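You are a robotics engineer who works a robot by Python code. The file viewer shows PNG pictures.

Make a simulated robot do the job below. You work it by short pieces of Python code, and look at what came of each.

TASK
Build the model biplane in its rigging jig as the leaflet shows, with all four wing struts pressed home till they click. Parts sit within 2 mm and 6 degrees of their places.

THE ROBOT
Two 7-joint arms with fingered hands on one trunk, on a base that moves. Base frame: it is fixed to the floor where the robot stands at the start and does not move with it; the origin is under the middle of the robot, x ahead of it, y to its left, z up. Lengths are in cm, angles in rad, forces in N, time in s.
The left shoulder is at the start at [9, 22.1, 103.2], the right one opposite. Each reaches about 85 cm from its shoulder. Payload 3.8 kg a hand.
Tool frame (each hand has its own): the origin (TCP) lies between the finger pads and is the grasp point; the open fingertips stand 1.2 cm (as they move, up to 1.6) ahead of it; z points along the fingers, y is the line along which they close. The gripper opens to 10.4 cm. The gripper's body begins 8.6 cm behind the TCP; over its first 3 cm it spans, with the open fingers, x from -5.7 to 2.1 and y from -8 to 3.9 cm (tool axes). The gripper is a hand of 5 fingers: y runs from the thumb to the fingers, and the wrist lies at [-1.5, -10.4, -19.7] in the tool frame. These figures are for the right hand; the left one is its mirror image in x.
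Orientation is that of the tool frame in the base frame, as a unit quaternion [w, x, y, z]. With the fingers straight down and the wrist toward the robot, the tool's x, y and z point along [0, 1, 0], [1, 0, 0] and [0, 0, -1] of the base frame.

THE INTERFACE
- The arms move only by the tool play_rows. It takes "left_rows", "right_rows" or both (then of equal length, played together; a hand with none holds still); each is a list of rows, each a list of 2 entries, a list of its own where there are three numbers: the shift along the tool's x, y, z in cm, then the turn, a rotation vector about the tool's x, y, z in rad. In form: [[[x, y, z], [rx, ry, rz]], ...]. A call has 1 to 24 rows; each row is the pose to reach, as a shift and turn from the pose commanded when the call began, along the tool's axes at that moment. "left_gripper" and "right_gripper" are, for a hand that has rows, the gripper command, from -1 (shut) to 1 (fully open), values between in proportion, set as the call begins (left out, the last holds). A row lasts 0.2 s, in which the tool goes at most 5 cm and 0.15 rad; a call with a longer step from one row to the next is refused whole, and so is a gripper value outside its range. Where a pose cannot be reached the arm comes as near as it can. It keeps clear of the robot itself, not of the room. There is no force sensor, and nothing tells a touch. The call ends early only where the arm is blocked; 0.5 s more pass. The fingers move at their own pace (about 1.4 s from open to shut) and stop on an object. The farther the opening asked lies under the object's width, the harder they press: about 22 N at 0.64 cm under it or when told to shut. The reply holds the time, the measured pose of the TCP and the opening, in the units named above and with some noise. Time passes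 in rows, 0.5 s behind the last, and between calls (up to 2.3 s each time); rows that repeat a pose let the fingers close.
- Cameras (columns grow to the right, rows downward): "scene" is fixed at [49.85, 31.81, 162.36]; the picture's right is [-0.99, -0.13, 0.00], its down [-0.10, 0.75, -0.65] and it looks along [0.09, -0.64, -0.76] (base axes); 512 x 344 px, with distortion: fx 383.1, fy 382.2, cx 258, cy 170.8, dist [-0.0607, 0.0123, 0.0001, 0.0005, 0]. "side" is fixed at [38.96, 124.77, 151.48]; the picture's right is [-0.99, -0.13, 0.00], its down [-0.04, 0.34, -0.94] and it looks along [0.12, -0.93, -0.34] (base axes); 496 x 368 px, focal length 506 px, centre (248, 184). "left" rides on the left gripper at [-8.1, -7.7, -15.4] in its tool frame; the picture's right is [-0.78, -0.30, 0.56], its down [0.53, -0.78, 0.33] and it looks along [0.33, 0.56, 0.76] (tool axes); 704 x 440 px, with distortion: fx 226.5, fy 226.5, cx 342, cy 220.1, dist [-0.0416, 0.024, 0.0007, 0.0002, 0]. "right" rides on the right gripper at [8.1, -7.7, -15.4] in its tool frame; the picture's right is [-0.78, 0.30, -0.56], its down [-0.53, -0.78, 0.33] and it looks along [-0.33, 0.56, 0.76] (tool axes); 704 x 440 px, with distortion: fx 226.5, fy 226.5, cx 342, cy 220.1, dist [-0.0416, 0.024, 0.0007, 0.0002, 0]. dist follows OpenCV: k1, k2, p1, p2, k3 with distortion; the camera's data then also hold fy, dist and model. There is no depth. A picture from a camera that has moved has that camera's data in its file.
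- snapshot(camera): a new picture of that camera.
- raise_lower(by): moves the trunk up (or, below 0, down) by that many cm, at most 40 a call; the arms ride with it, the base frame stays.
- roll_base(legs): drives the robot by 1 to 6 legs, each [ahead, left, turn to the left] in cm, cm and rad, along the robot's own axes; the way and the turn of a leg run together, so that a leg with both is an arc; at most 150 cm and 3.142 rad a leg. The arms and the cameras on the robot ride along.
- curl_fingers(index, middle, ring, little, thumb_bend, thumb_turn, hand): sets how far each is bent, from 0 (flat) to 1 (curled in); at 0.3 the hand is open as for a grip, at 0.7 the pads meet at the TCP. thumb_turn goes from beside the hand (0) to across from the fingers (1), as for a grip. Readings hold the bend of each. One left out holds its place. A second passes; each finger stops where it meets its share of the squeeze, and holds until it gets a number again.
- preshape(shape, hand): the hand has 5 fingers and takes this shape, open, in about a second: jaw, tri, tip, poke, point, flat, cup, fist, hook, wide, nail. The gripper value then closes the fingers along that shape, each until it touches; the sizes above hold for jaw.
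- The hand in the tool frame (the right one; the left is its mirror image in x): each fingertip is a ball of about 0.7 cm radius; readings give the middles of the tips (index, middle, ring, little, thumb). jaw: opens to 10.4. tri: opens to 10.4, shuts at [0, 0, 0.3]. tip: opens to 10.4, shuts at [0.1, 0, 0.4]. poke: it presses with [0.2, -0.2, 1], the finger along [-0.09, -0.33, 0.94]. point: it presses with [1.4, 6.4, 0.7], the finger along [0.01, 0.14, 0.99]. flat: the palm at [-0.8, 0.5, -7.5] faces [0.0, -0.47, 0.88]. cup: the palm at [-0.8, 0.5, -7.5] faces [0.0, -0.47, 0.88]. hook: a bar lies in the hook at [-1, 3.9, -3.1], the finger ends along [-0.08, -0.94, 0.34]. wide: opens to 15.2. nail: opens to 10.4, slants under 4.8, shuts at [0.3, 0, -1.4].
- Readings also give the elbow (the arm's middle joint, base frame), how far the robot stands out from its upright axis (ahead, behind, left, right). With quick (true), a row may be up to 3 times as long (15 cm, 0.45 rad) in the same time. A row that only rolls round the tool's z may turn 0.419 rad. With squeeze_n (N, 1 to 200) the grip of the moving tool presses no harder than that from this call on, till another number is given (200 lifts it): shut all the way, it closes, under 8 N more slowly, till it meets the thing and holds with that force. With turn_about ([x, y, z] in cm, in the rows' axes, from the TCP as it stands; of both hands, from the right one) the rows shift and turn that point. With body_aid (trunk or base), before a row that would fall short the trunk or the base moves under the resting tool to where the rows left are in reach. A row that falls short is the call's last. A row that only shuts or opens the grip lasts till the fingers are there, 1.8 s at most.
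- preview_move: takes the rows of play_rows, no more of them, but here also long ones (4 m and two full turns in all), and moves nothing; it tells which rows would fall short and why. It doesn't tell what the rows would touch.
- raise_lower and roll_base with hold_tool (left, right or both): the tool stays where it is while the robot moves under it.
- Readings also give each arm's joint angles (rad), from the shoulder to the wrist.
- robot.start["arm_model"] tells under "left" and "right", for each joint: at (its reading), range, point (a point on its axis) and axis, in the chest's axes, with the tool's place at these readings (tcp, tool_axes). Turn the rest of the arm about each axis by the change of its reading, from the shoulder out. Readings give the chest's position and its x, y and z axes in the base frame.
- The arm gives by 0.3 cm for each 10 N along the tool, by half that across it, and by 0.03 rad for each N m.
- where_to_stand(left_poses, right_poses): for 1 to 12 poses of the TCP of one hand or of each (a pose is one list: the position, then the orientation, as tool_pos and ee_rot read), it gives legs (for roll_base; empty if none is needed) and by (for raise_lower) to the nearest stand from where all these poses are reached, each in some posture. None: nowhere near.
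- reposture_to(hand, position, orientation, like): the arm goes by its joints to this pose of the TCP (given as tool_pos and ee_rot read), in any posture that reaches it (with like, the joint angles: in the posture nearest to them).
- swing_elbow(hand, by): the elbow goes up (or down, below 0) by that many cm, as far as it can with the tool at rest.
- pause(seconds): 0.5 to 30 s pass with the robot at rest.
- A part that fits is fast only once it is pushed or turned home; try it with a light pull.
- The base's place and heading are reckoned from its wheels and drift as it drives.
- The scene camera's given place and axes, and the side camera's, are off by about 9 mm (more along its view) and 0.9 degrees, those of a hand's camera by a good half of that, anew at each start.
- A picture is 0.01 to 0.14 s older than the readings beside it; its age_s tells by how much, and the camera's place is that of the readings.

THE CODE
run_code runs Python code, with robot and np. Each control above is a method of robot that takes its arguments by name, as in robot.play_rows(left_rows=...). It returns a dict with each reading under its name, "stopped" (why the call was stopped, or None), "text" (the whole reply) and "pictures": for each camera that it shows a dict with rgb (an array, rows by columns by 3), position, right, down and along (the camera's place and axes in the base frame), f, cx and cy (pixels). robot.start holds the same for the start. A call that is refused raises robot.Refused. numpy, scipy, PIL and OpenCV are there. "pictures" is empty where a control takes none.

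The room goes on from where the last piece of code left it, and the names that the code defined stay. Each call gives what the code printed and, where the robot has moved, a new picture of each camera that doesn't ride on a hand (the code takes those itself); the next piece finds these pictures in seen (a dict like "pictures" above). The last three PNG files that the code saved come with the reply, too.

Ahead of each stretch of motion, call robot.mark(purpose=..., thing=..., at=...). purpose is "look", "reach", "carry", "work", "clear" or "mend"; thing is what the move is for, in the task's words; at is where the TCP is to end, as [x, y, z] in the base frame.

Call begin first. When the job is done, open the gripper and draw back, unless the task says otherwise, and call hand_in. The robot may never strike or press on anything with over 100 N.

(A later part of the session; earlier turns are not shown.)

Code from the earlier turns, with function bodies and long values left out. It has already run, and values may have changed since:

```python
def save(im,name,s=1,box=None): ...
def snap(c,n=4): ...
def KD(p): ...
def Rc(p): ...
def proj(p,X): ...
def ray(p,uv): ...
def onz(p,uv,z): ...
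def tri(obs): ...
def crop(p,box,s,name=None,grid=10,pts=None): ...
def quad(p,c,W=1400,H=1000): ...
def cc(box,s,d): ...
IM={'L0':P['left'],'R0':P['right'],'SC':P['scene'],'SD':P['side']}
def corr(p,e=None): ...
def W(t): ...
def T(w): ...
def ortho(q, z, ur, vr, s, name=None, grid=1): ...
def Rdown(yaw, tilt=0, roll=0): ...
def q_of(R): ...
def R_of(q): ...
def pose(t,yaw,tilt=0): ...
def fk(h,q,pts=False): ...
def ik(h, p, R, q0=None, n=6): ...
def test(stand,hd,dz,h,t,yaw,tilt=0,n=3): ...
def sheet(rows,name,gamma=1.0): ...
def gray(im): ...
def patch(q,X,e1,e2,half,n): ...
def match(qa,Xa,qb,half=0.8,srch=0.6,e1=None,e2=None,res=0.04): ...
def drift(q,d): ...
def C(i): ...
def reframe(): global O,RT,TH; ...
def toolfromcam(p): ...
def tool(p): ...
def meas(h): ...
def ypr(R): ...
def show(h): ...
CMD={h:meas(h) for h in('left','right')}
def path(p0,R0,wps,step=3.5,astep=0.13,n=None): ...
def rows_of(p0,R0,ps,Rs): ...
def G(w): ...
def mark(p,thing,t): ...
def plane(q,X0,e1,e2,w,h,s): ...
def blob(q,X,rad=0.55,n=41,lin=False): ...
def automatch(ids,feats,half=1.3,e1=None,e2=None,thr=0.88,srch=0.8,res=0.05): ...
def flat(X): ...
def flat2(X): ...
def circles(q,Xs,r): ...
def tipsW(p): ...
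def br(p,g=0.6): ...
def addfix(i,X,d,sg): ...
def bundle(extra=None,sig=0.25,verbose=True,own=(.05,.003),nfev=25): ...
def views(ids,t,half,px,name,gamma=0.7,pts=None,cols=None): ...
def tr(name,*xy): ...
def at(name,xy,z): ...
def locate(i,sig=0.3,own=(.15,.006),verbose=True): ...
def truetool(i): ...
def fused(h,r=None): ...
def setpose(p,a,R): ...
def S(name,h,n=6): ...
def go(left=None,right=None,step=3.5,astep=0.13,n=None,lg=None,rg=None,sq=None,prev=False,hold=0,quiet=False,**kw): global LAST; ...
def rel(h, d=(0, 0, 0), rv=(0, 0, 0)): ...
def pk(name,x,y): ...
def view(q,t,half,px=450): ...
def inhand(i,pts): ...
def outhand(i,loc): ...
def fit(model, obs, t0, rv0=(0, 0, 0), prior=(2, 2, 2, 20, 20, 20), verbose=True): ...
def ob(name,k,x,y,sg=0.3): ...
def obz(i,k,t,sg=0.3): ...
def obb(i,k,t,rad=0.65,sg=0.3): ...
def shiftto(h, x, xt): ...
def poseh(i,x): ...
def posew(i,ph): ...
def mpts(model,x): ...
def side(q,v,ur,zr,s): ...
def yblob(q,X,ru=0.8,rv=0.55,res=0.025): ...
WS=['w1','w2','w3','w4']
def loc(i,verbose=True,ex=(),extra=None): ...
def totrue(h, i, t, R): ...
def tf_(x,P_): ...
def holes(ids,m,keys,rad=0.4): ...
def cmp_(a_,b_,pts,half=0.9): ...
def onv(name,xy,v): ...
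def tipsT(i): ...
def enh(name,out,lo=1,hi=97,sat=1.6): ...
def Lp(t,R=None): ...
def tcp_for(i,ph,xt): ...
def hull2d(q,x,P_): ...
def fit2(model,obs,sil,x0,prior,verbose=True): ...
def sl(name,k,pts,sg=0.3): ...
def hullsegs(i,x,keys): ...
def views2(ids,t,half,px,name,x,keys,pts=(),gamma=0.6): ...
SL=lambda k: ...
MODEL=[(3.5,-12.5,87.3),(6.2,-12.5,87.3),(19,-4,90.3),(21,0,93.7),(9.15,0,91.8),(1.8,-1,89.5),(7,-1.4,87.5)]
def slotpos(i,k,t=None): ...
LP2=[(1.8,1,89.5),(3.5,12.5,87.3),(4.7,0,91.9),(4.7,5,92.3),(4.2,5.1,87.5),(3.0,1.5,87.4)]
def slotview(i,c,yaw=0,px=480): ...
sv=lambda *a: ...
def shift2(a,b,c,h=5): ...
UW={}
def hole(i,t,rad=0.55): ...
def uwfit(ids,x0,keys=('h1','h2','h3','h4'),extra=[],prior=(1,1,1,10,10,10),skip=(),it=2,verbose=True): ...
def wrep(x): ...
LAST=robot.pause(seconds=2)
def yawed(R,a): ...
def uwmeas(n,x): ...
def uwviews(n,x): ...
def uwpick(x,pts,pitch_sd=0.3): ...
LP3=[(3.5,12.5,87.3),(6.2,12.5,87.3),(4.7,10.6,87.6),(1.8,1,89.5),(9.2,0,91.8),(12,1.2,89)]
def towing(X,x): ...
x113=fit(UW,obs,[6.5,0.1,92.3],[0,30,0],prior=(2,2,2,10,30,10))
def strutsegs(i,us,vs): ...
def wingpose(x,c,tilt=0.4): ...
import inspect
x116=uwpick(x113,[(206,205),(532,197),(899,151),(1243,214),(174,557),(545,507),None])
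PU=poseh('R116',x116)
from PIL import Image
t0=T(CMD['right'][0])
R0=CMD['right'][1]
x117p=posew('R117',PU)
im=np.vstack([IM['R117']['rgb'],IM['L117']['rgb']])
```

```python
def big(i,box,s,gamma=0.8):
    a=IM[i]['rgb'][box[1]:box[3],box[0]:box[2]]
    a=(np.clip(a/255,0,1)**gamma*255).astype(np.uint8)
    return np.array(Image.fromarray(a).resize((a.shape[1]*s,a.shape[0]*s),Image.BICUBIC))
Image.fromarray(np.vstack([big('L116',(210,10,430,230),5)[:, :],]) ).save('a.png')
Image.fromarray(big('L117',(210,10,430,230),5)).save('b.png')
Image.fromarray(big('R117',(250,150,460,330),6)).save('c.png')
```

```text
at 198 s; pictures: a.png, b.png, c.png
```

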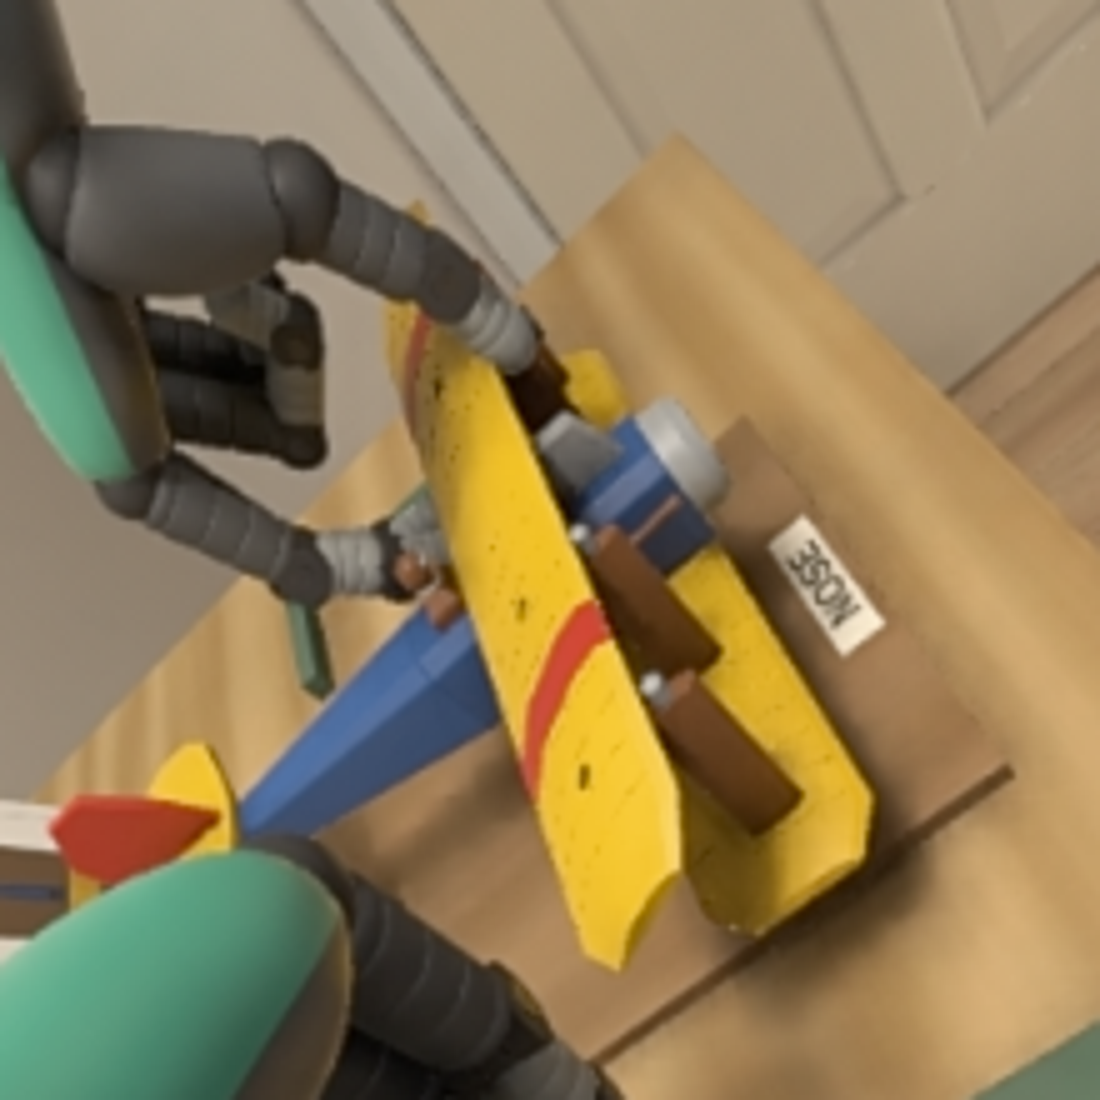

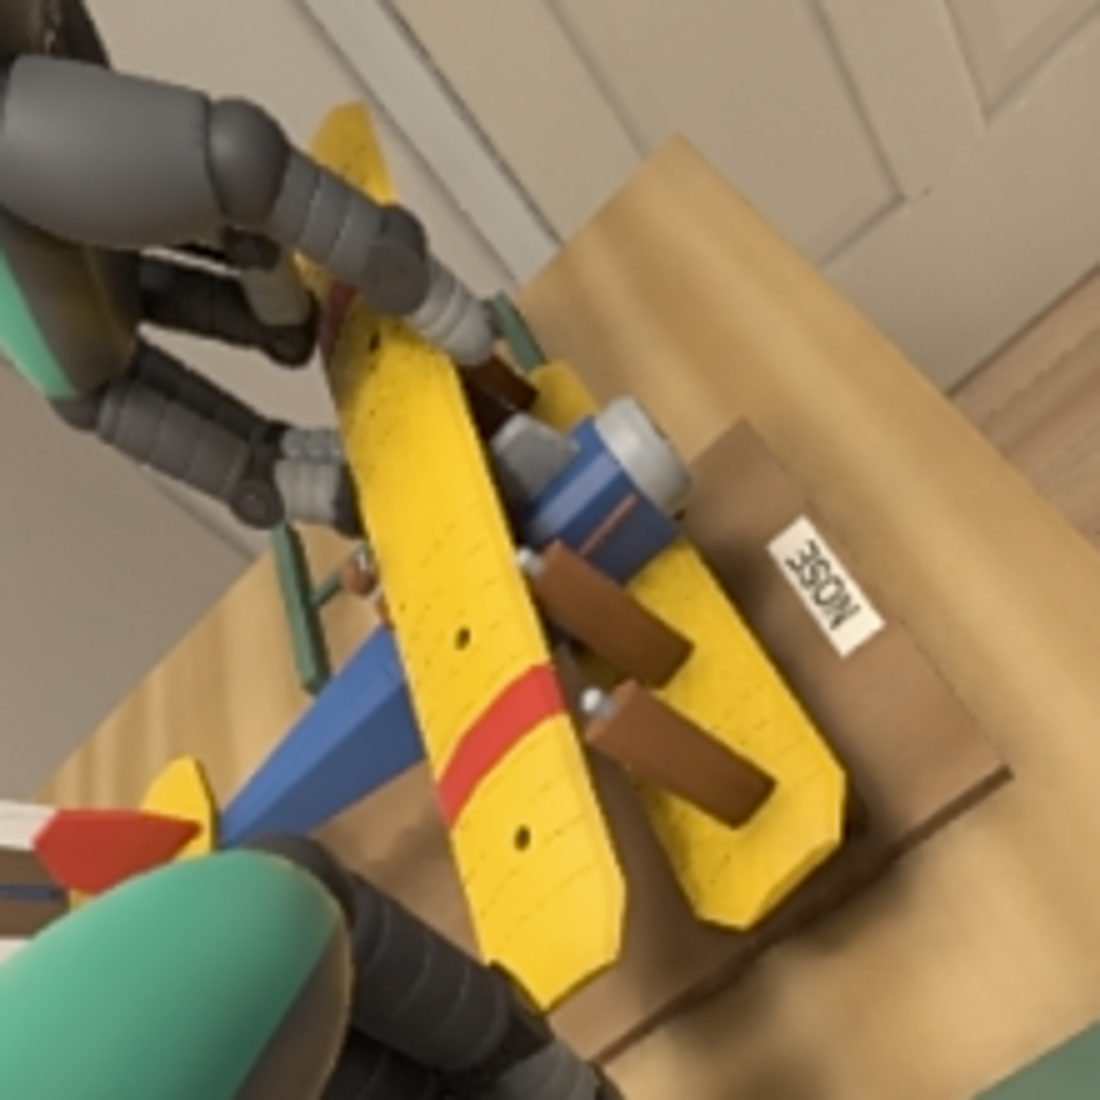

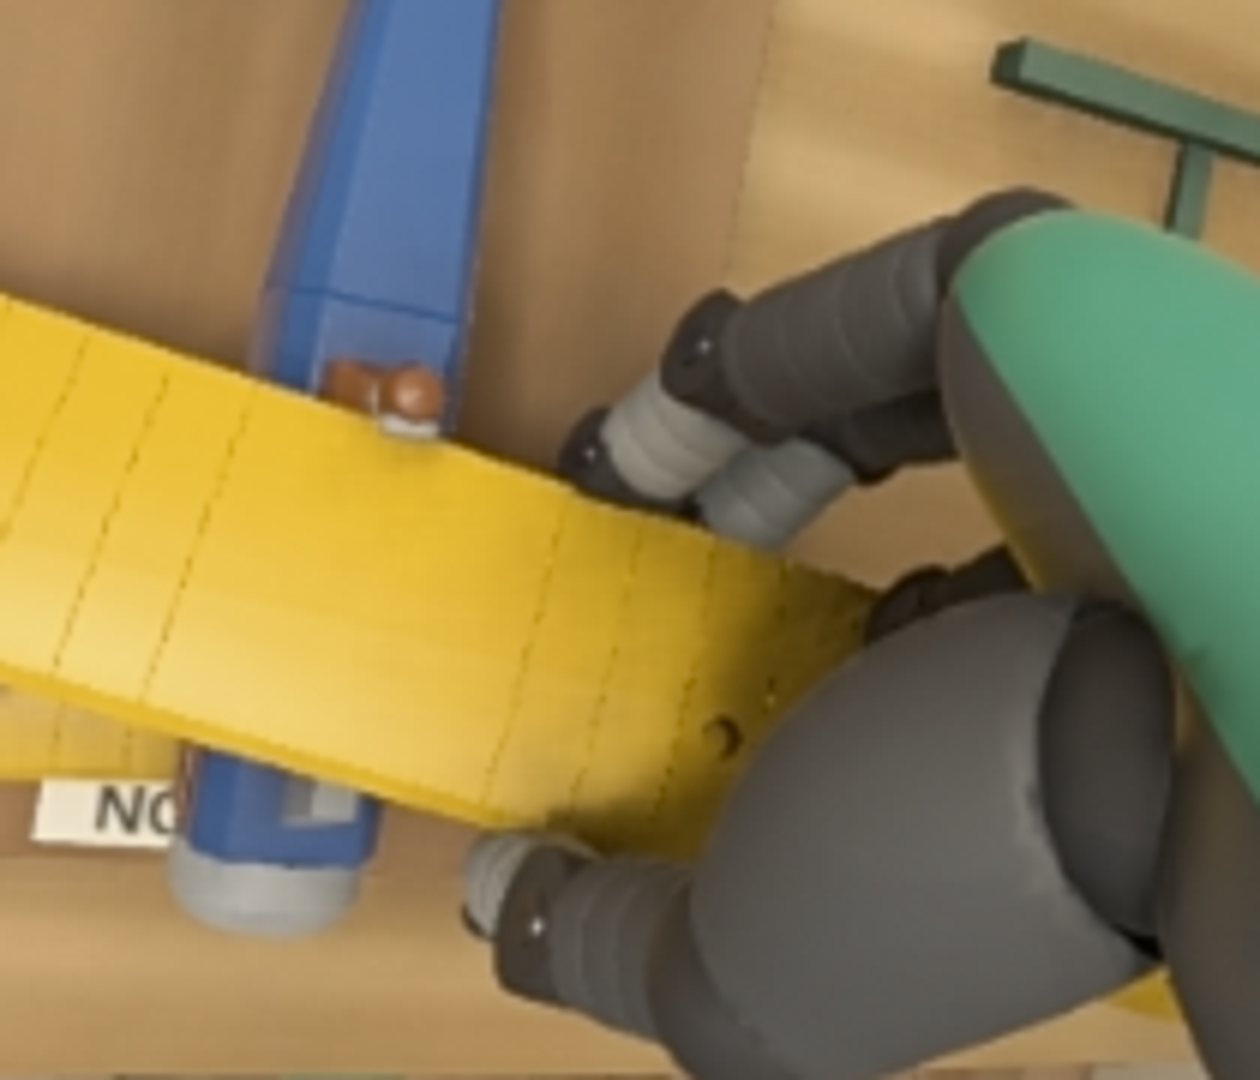

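```python
print(type(MODEL), MODEL if not isinstance(MODEL,dict) else {k:(np.round(v,2).tolist() if not isinstance(v,dict) else list(v)) for k,v in MODEL.items()})
print(LP2); print(LP3)
print(UW)
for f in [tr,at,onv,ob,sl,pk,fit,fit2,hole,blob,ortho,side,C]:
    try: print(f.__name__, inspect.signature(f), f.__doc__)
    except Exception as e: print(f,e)
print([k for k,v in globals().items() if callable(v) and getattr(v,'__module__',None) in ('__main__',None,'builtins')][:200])
print(tipsT('R117'))
```

```text
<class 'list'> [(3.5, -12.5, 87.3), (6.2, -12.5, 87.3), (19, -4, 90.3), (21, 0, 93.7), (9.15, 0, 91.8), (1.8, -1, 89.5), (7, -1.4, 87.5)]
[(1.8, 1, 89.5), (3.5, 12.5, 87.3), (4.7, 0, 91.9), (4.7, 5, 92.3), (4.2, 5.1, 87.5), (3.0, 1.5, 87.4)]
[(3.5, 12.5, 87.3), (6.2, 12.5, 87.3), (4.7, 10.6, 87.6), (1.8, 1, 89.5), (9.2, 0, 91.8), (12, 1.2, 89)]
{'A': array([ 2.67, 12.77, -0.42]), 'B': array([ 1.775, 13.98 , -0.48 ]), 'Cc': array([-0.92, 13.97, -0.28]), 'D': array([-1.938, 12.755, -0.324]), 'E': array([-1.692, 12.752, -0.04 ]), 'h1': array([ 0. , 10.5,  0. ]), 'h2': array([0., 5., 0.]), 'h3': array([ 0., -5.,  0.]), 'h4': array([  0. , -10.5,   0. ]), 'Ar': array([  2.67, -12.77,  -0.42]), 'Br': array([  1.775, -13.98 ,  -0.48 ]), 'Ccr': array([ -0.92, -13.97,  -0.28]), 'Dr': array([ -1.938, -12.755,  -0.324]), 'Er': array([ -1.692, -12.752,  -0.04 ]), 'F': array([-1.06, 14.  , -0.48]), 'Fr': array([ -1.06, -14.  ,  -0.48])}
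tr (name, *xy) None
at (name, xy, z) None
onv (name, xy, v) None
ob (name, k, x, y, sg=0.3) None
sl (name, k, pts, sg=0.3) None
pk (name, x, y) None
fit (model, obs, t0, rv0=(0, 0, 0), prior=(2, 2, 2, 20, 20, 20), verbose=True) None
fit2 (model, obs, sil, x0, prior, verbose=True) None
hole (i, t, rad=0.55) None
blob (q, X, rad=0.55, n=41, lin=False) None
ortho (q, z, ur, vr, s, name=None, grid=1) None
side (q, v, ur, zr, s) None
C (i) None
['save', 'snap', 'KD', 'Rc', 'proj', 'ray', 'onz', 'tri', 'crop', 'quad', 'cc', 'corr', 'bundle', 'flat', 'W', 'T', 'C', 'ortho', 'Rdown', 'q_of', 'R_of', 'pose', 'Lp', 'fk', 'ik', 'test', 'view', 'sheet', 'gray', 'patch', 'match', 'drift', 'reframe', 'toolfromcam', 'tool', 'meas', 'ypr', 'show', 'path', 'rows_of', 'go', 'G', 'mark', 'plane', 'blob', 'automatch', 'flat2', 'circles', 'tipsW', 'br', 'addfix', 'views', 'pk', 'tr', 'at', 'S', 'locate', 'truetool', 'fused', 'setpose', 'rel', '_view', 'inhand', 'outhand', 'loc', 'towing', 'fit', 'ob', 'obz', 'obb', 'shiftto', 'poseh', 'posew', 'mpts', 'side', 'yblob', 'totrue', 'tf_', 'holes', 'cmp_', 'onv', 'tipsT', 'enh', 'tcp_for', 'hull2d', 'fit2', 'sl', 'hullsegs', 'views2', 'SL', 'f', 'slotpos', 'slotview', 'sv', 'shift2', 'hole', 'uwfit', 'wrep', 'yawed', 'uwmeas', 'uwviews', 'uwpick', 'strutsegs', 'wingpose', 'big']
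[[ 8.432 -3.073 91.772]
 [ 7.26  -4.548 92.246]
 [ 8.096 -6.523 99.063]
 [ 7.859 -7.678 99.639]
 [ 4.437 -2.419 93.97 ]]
at 198 s; pictures: none, as the robot has not moved
```

```python
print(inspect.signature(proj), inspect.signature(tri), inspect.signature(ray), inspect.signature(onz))
print(C('R117').keys())
crop(IM['R117'],(95,150,335,320),6,'a.png')
crop(IM['L117'],(260,70,400,220),9,'b.png')
crop(IM['L116'],(260,70,400,220),9,'c.png')
```

```text
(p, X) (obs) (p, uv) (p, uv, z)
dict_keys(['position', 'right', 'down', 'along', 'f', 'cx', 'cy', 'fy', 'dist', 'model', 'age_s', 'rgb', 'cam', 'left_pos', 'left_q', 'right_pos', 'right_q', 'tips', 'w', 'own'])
at 198 s; pictures: a.png, b.png, c.png
```

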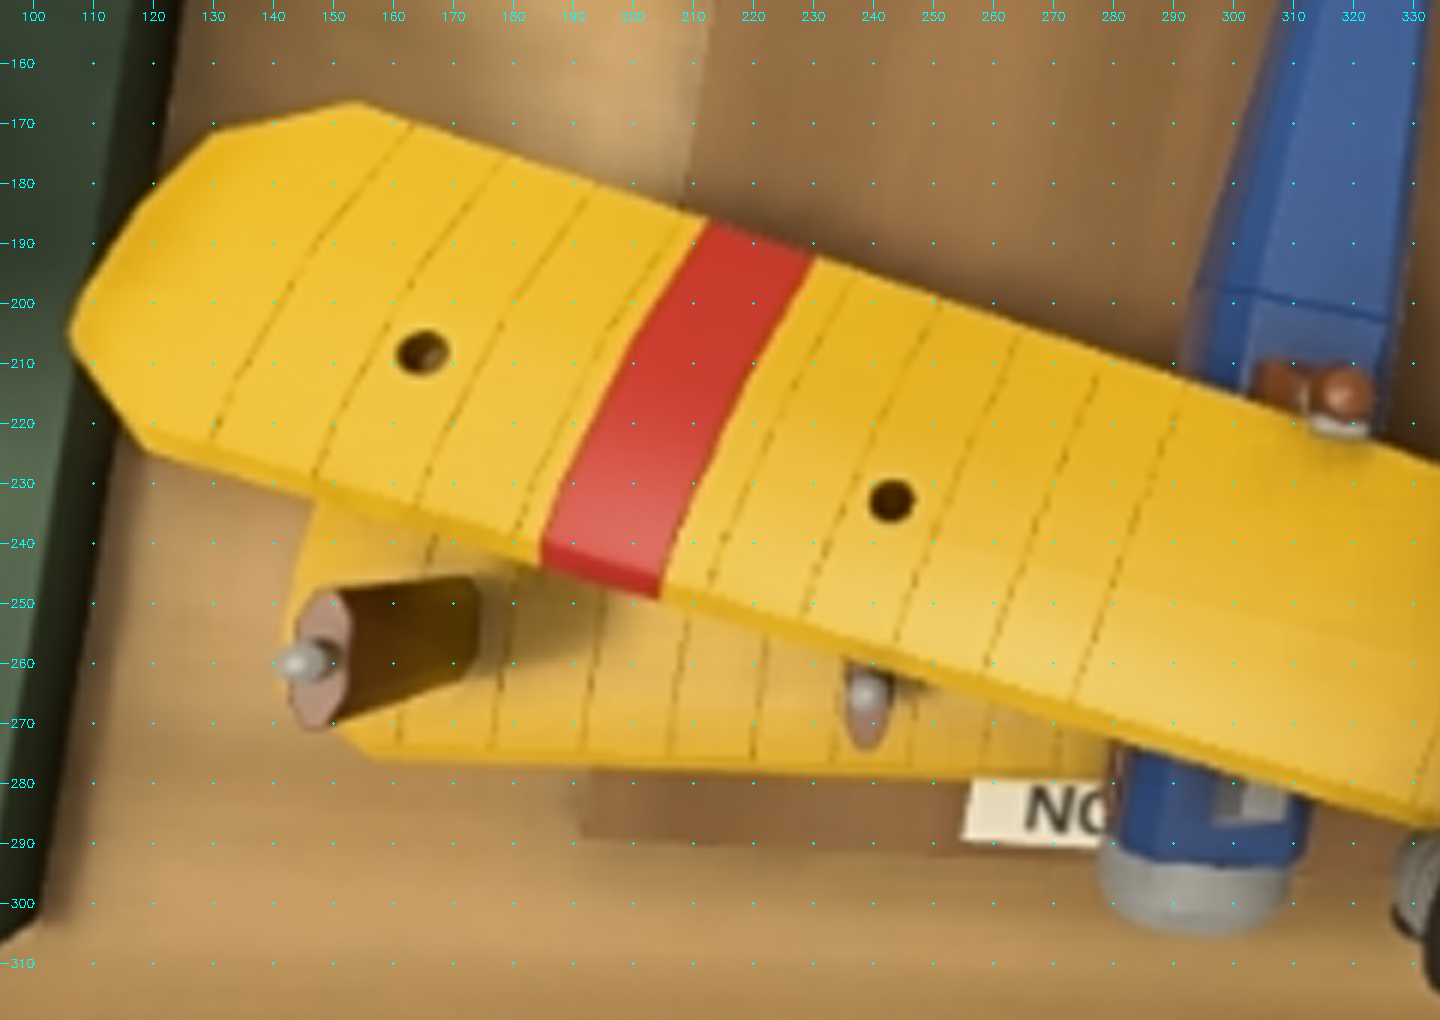

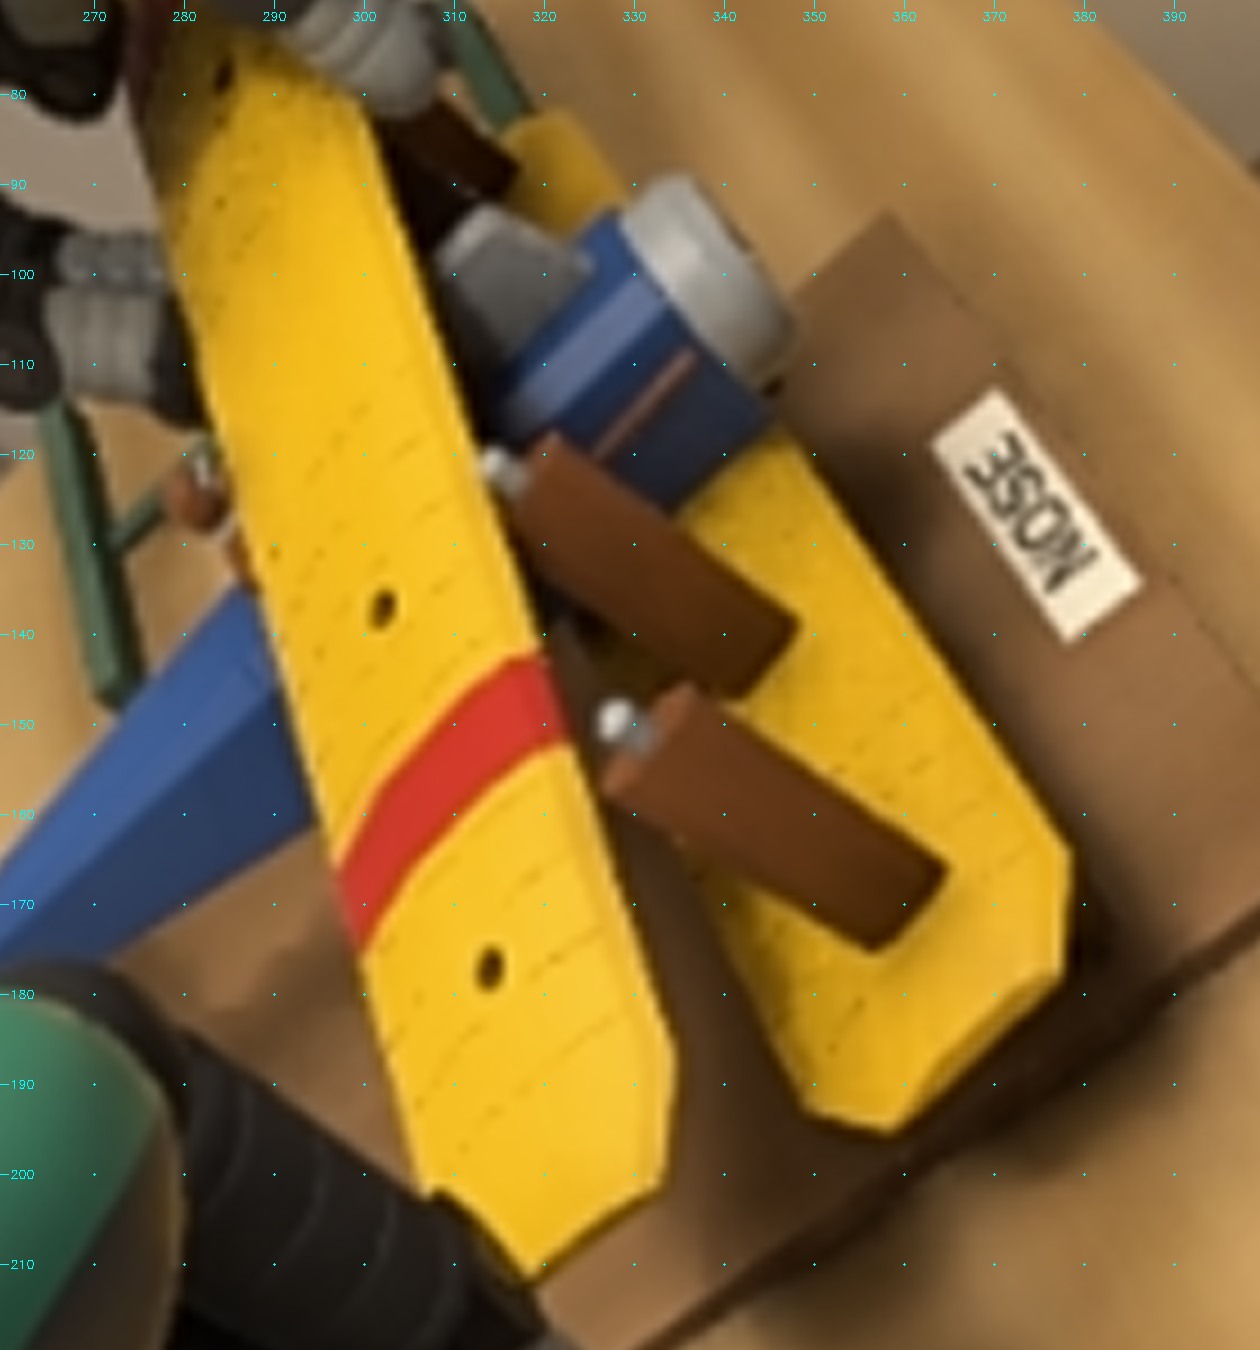

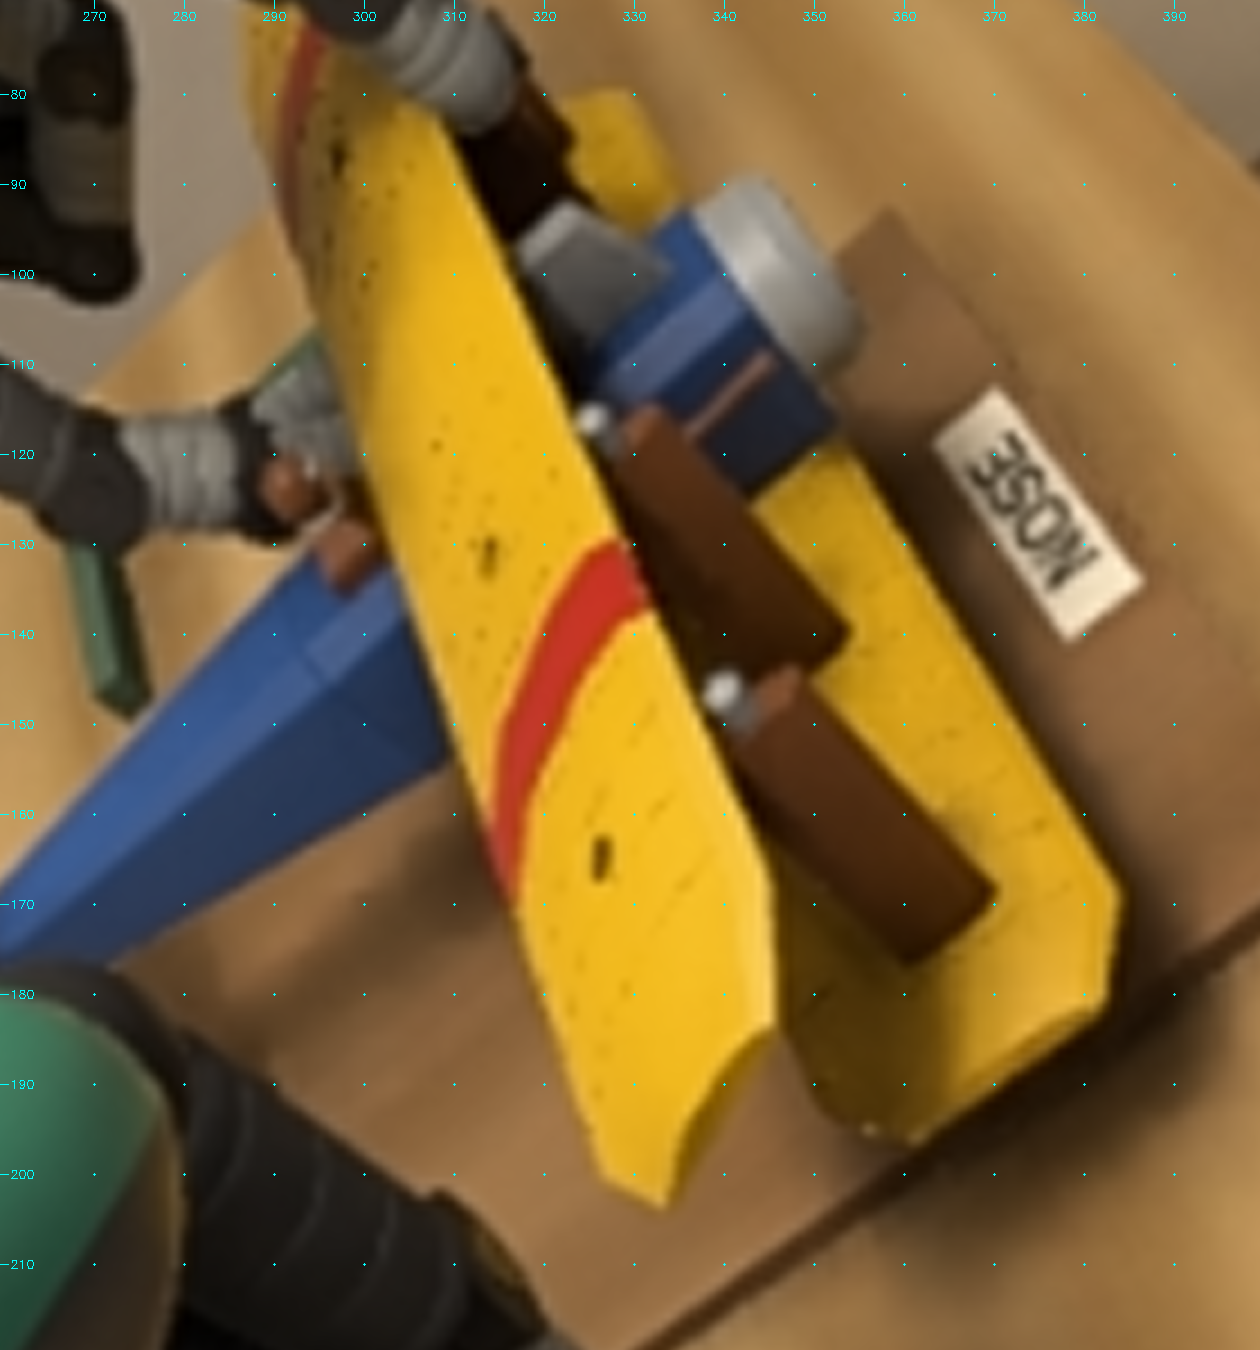

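```python
cR,cL=C('R117'),C('L117')
P={'h1':((164.83,208.17),(313.94,177.17)),'h2':((243.0,232.83),(302.06,137.06)),'h3':((369.8,272.0),(284.39,77.83)),
   'p1':((144,260),(328.06,149.28)),'p2':((238.8,265),(314.83,121.17)),'head':((318.7,214.8),(281.2,124.8))}
for k,(a,b) in P.items():
    r=tri([(cR,a),(cL,b)])
    X=r[0] if isinstance(r,tuple) else r
    print(k,np.round(T(X),2), r[1] if isinstance(r,tuple) else '')
print(IM['R117']['tips'])
crop(IM['R117'],(270,40,400,150),9,'a.png')
crop(IM['L117'],(205,150,275,200),14,'b.png')
crop(IM['L116'],(205,150,275,200),14,'c.png')
```

```text
h1 [ 9.05 10.19 91.2 ] [array([0.1, 0.3]), array([-0.1,  0.1])]
h2 [ 8.22  4.86 92.37] [array([0.1, 0.3]), array([-0.1,  0.2])]
h3 [ 6.73 -4.84 94.48] [array([0.1, 0.4]), array([-0.1,  0.3])]
p1 [ 5.77 10.31 92.86] [array([0.1, 0.3]), array([-0.1,  0.2])]
p2 [ 5.91  4.77 92.68] [array([0.1, 0.3]), array([-0.1,  0.2])]
head [10.45 -0.45 92.5 ] [array([0.1, 0.3]), array([-0.1,  0.2])]
[[ 0.89  2.1   0.36]
 [-0.93  1.44  0.2 ]
 [-2.47 -0.51 -6.5 ]
 [-3.63 -0.58 -7.11]
 [-0.09 -2.4   0.35]]
at 198 s; pictures: a.png, b.png, c.png
```

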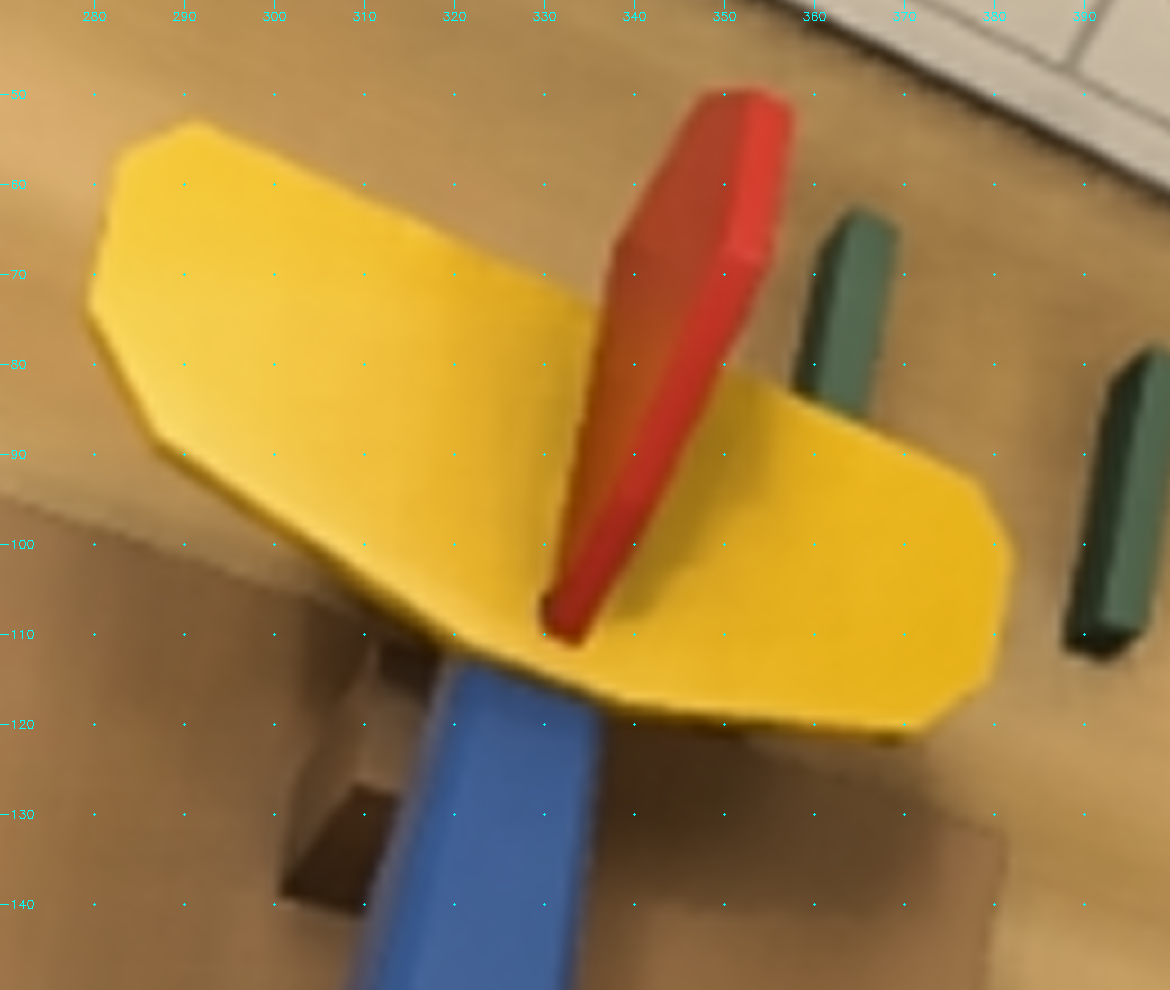

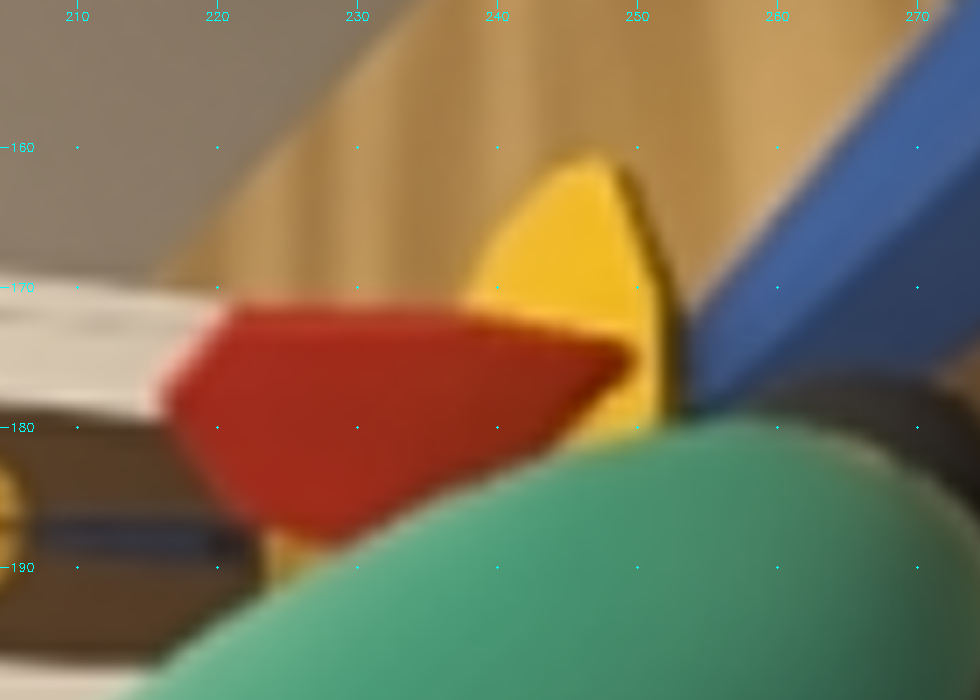

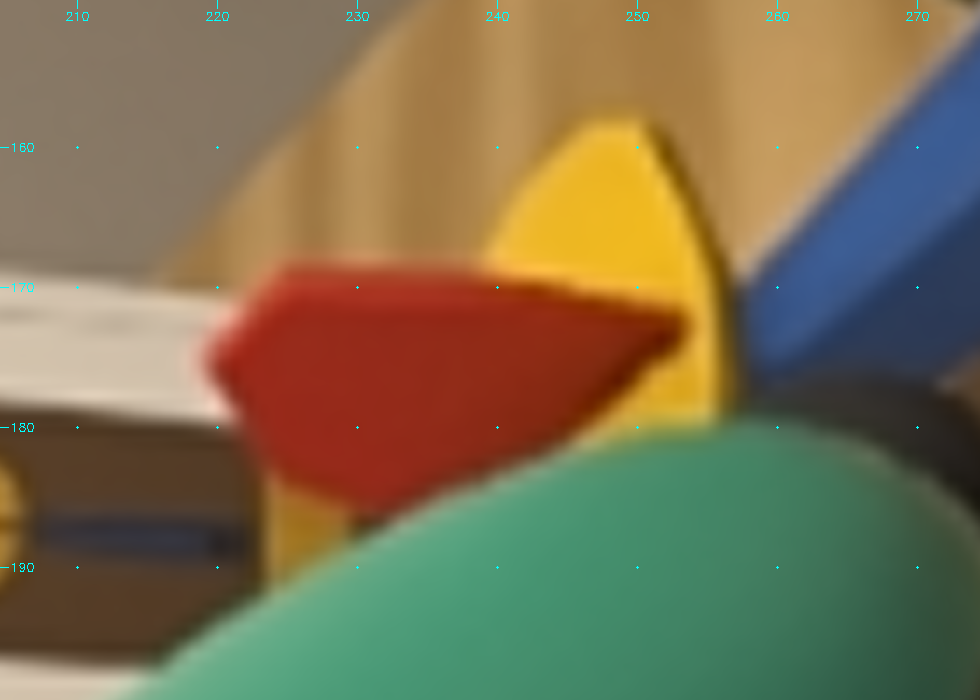

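```python
def tt(a,pa,b,pb):
    r=tri([(C(a),pa),(C(b),pb)]); return np.round(T(r[0]),2), np.round(np.abs(r[1]).max(),1)
print('finfront',tt('R117',(331.9,109.5),'L117',(249.6,174.9)))
print('fintop',tt('R117',(352.3,67.8),'L117',(221.1,171.6)))
print('LEtip',tt('R117',(157,275.8),'L117',(378.6,164.1)))
print('s1 front top',tt('R117',(147,270.6),'L117',(336.0,145.5)))
print('s1 rear top',tt('R117',(149.5,247.7),'L117',(326.2,156.8)))
print('s2 front top',tt('R117',(238.5,274.2),'L117',(320.5,117.7)))
print('s1 front base',tt('R117',(173,262),'L117',(364.6,166)))
print('UW A',tt('R117',(153.6,166.2),'L117',(306,202)))
print('UW B',tt('R117',(130.2,171.6),'L117',(318,211.3)))
print('UW Cc',tt('R117',(106,205),'L117',(333,200.5)))
print('UW D',tt('R117',(118.8,224.3),'L117',(334.5,187)))
crop(IM['R116'],(255,200,385,310),9,'a.png')
crop(IM['R117'],(255,200,385,310),9,'b.png')
crop(IM['R116'],(330,55,440,160),9,'c.png')
```

```text
finfront (array([19.71, -0.45, 90.48]), np.float64(0.4))
fintop (array([21.7 , -0.62, 93.79]), np.float64(0.4))
LEtip (array([ 2.99, 11.09, 87.73]), np.float64(0.4))
s1 front top (array([ 4.99, 10.19, 92.51]), np.float64(0.2))
s1 rear top (array([ 6.45, 10.32, 92.32]), np.float64(0.3))
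s2 front top (array([ 5.2 ,  4.71, 92.5 ]), np.float64(0.1))
s1 front base (array([ 4.34, 10.12, 87.81]), np.float64(0.2))
UW A (array([11.65, 11.46, 90.26]), np.float64(2.8))
UW B (array([10.96, 13.  , 89.56]), np.float64(2.9))
UW Cc (array([ 8.47, 13.69, 90.29]), np.float64(2.2))
UW D (array([ 7.47, 12.74, 90.74]), np.float64(0.2))
at 198 s; pictures: a.png, b.png, c.png
```

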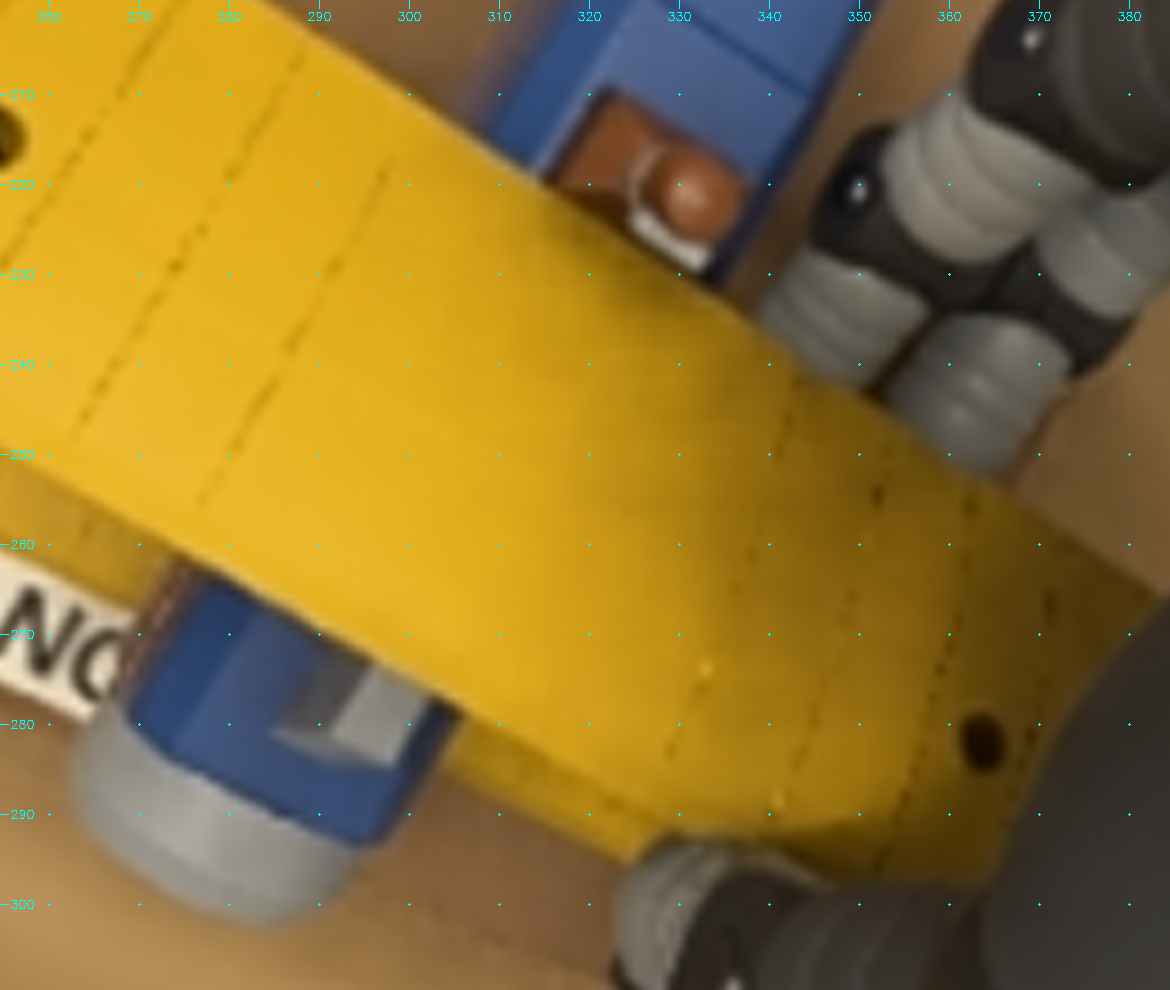

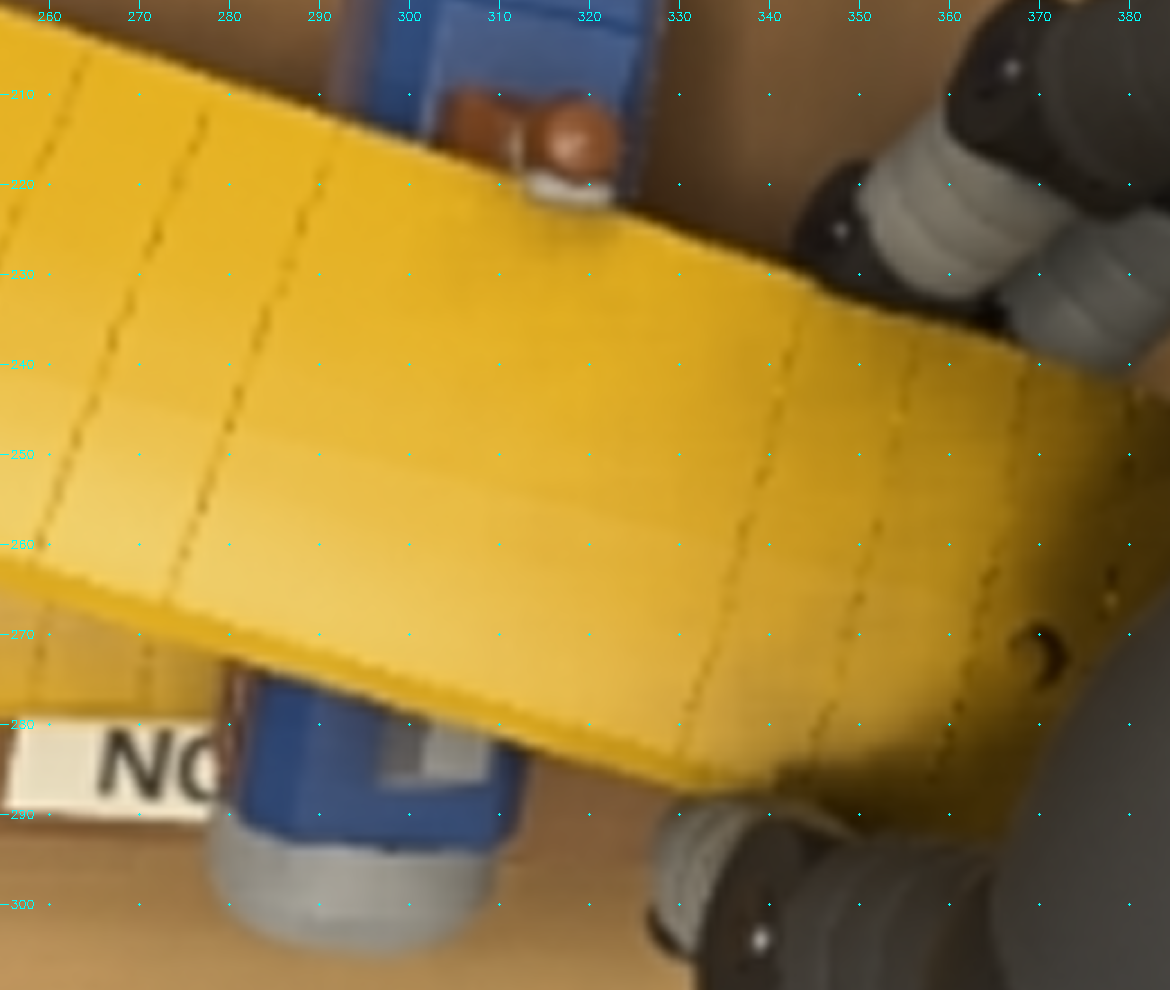

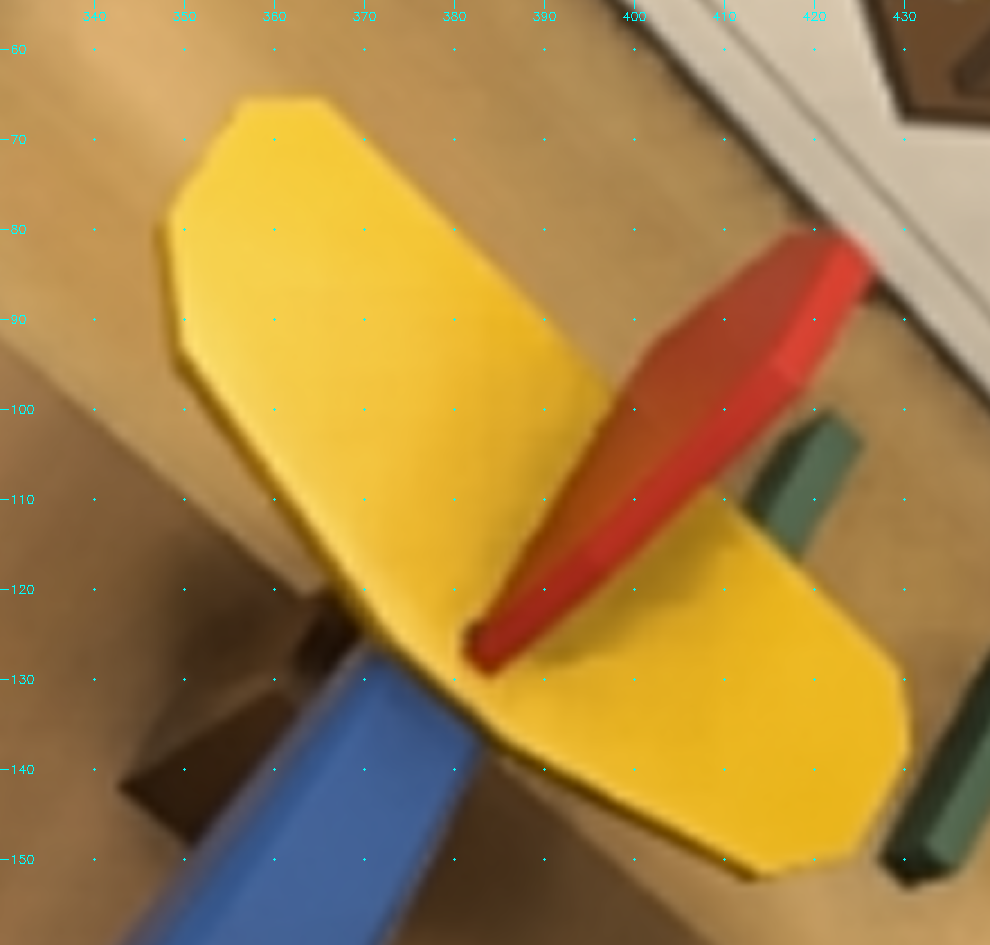

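```python
from scipy.optimize import least_squares
from scipy.spatial.transform import Rotation as Rot
print(tf_(np.array([0,0,0,10,0,0.]),np.array([0,1,0.])),tf_(np.array([0,0,0,0,10,0.]),np.array([1,0,0.])),tf_(np.array([0,0,0,0,0,10.]),np.array([1,0,0.])))
def fitp(model,obs,x0,pri=None):
    def f(x):
        r=[]
        for k,i,p,sg in obs:
            X=model[k] if isinstance(k,str) else np.array(k,float)
            r+=list((np.ravel(proj(C(i),W(tf_(x,X))))-np.array(p))/sg)
        if pri is not None: r+=list((x-x0)/np.array(pri))
        return np.array(r)
    s=least_squares(f,x0)
    print('x',np.round(s.x,2),'sd',np.round(np.sqrt(np.diag(np.linalg.inv(s.jac.T@s.jac))),2))
    print([(k,i,np.round(s.fun[2*j:2*j+2]*sg,1).tolist()) for j,(k,i,p,sg) in enumerate(obs)])
    return s.x
obs=[('h1','R117',(164.83,208.17),.3),('h2','R117',(243,232.83),.3),('h3','R117',(369.8,272),.4),('h1','L117',(313.94,177.17),.3),('h2','L117',(302.06,137.06),.3),('h3','L117',(284.39,77.83),.4),
 ('A','R117',(153.6,166.2),.6),('B','R117',(130.2,171.6),.6),('F','R117',(106,205),.8),('D','R117',(118.8,224.3),.8),('D','L117',(334.5,187),.8),('F','L117',(333,200.5),1),('B','L117',(318,211.3),1)]
x117=fitp(UW,obs,np.array([7.47,0,93.43,-10,25,-9.]))
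wrep(x117)
PU=poseh('R117',x117); print(PU)
print('tips in wing frame',np.round([towing(t,x117) for t in tipsT('R117')],2))
for k,X in {'p1':(5.77,10.31,92.86),'p2':(5.91,4.77,92.68),'head':(10.45,-0.45,92.5),'s2rear':(6.6,4.8,92.1),'p3':(6.15,-5.2,92.35),'p4':(6.3,-10.7,92.2)}.items(): print(k,np.round(towing(np.array(X),x117),2))
print('TE mid',tf_(x117,np.array([2.67,-0.3,-0.52])),'before',tf_(x116,np.array([2.67,-0.3,-0.52])),tf_(np.array(x113),np.array([2.67,-0.3,-0.52])))
```

```text
[0.    0.985 0.174] [ 0.985  0.    -0.174] [0.985 0.174 0.   ]
x [  7.49   0.05  93.44 -11.15  15.22 -10.3 ] sd [0.02 0.01 0.03 0.2  0.81 0.13]
[('h1', 'R117', [0.2, 0.1]), ('h2', 'R117', [-0.1, 0.0]), ('h3', 'R117', [-0.4, 0.4]), ('h1', 'L117', [-0.2, 0.2]), ('h2', 'L117', [-0.3, 0.3]), ('h3', 'L117', [-0.2, 0.3]), ('A', 'R117', [-0.0, 0.5]), ('B', 'R117', [-0.3, 0.2]), ('F', 'R117', [1.2, 2.5]), ('D', 'R117', [-0.4, 0.4]), ('D', 'L117', [-1.1, -0.8]), ('F', 'L117', [-0.6, 1.2]), ('B', 'L117', [-2.3, 3.0])]
holes [[9.063, 10.184, 91.201], [8.238, 4.875, 92.376], [6.737, -4.778, 94.514], [5.912, -10.087, 95.689]] TE-up deg -14.01 h1-end up deg -12.34
(array([ 3.379, -0.549, -0.105]), array([[ 0.189,  0.948,  0.255],
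       [ 0.949, -0.11 , -0.294],
       [-0.251,  0.297, -0.921]]))
tips in wing frame [[ 1.93 -2.51 -1.84]
 [ 1.   -4.22 -1.96]
 [ 0.54 -7.45  4.39]
 [ 0.41 -8.73  4.68]
 [-2.53 -2.95 -0.76]]
p1 [-3.55  9.77  0.68]
p2 [-2.26  4.48 -0.37]
head [ 3.14  0.17 -0.16]
s2rear [-1.47  4.74 -0.73]
p3 [ 0.05 -5.03 -2.28]
p4 [  1.34 -10.29  -3.3 ]
TE mid [ 9.833 -0.865 92.37 ] before [ 8.644 -0.302 90.606] [ 8.613 -0.205 90.539]
at 198 s; pictures: none, as the robot has not moved
```

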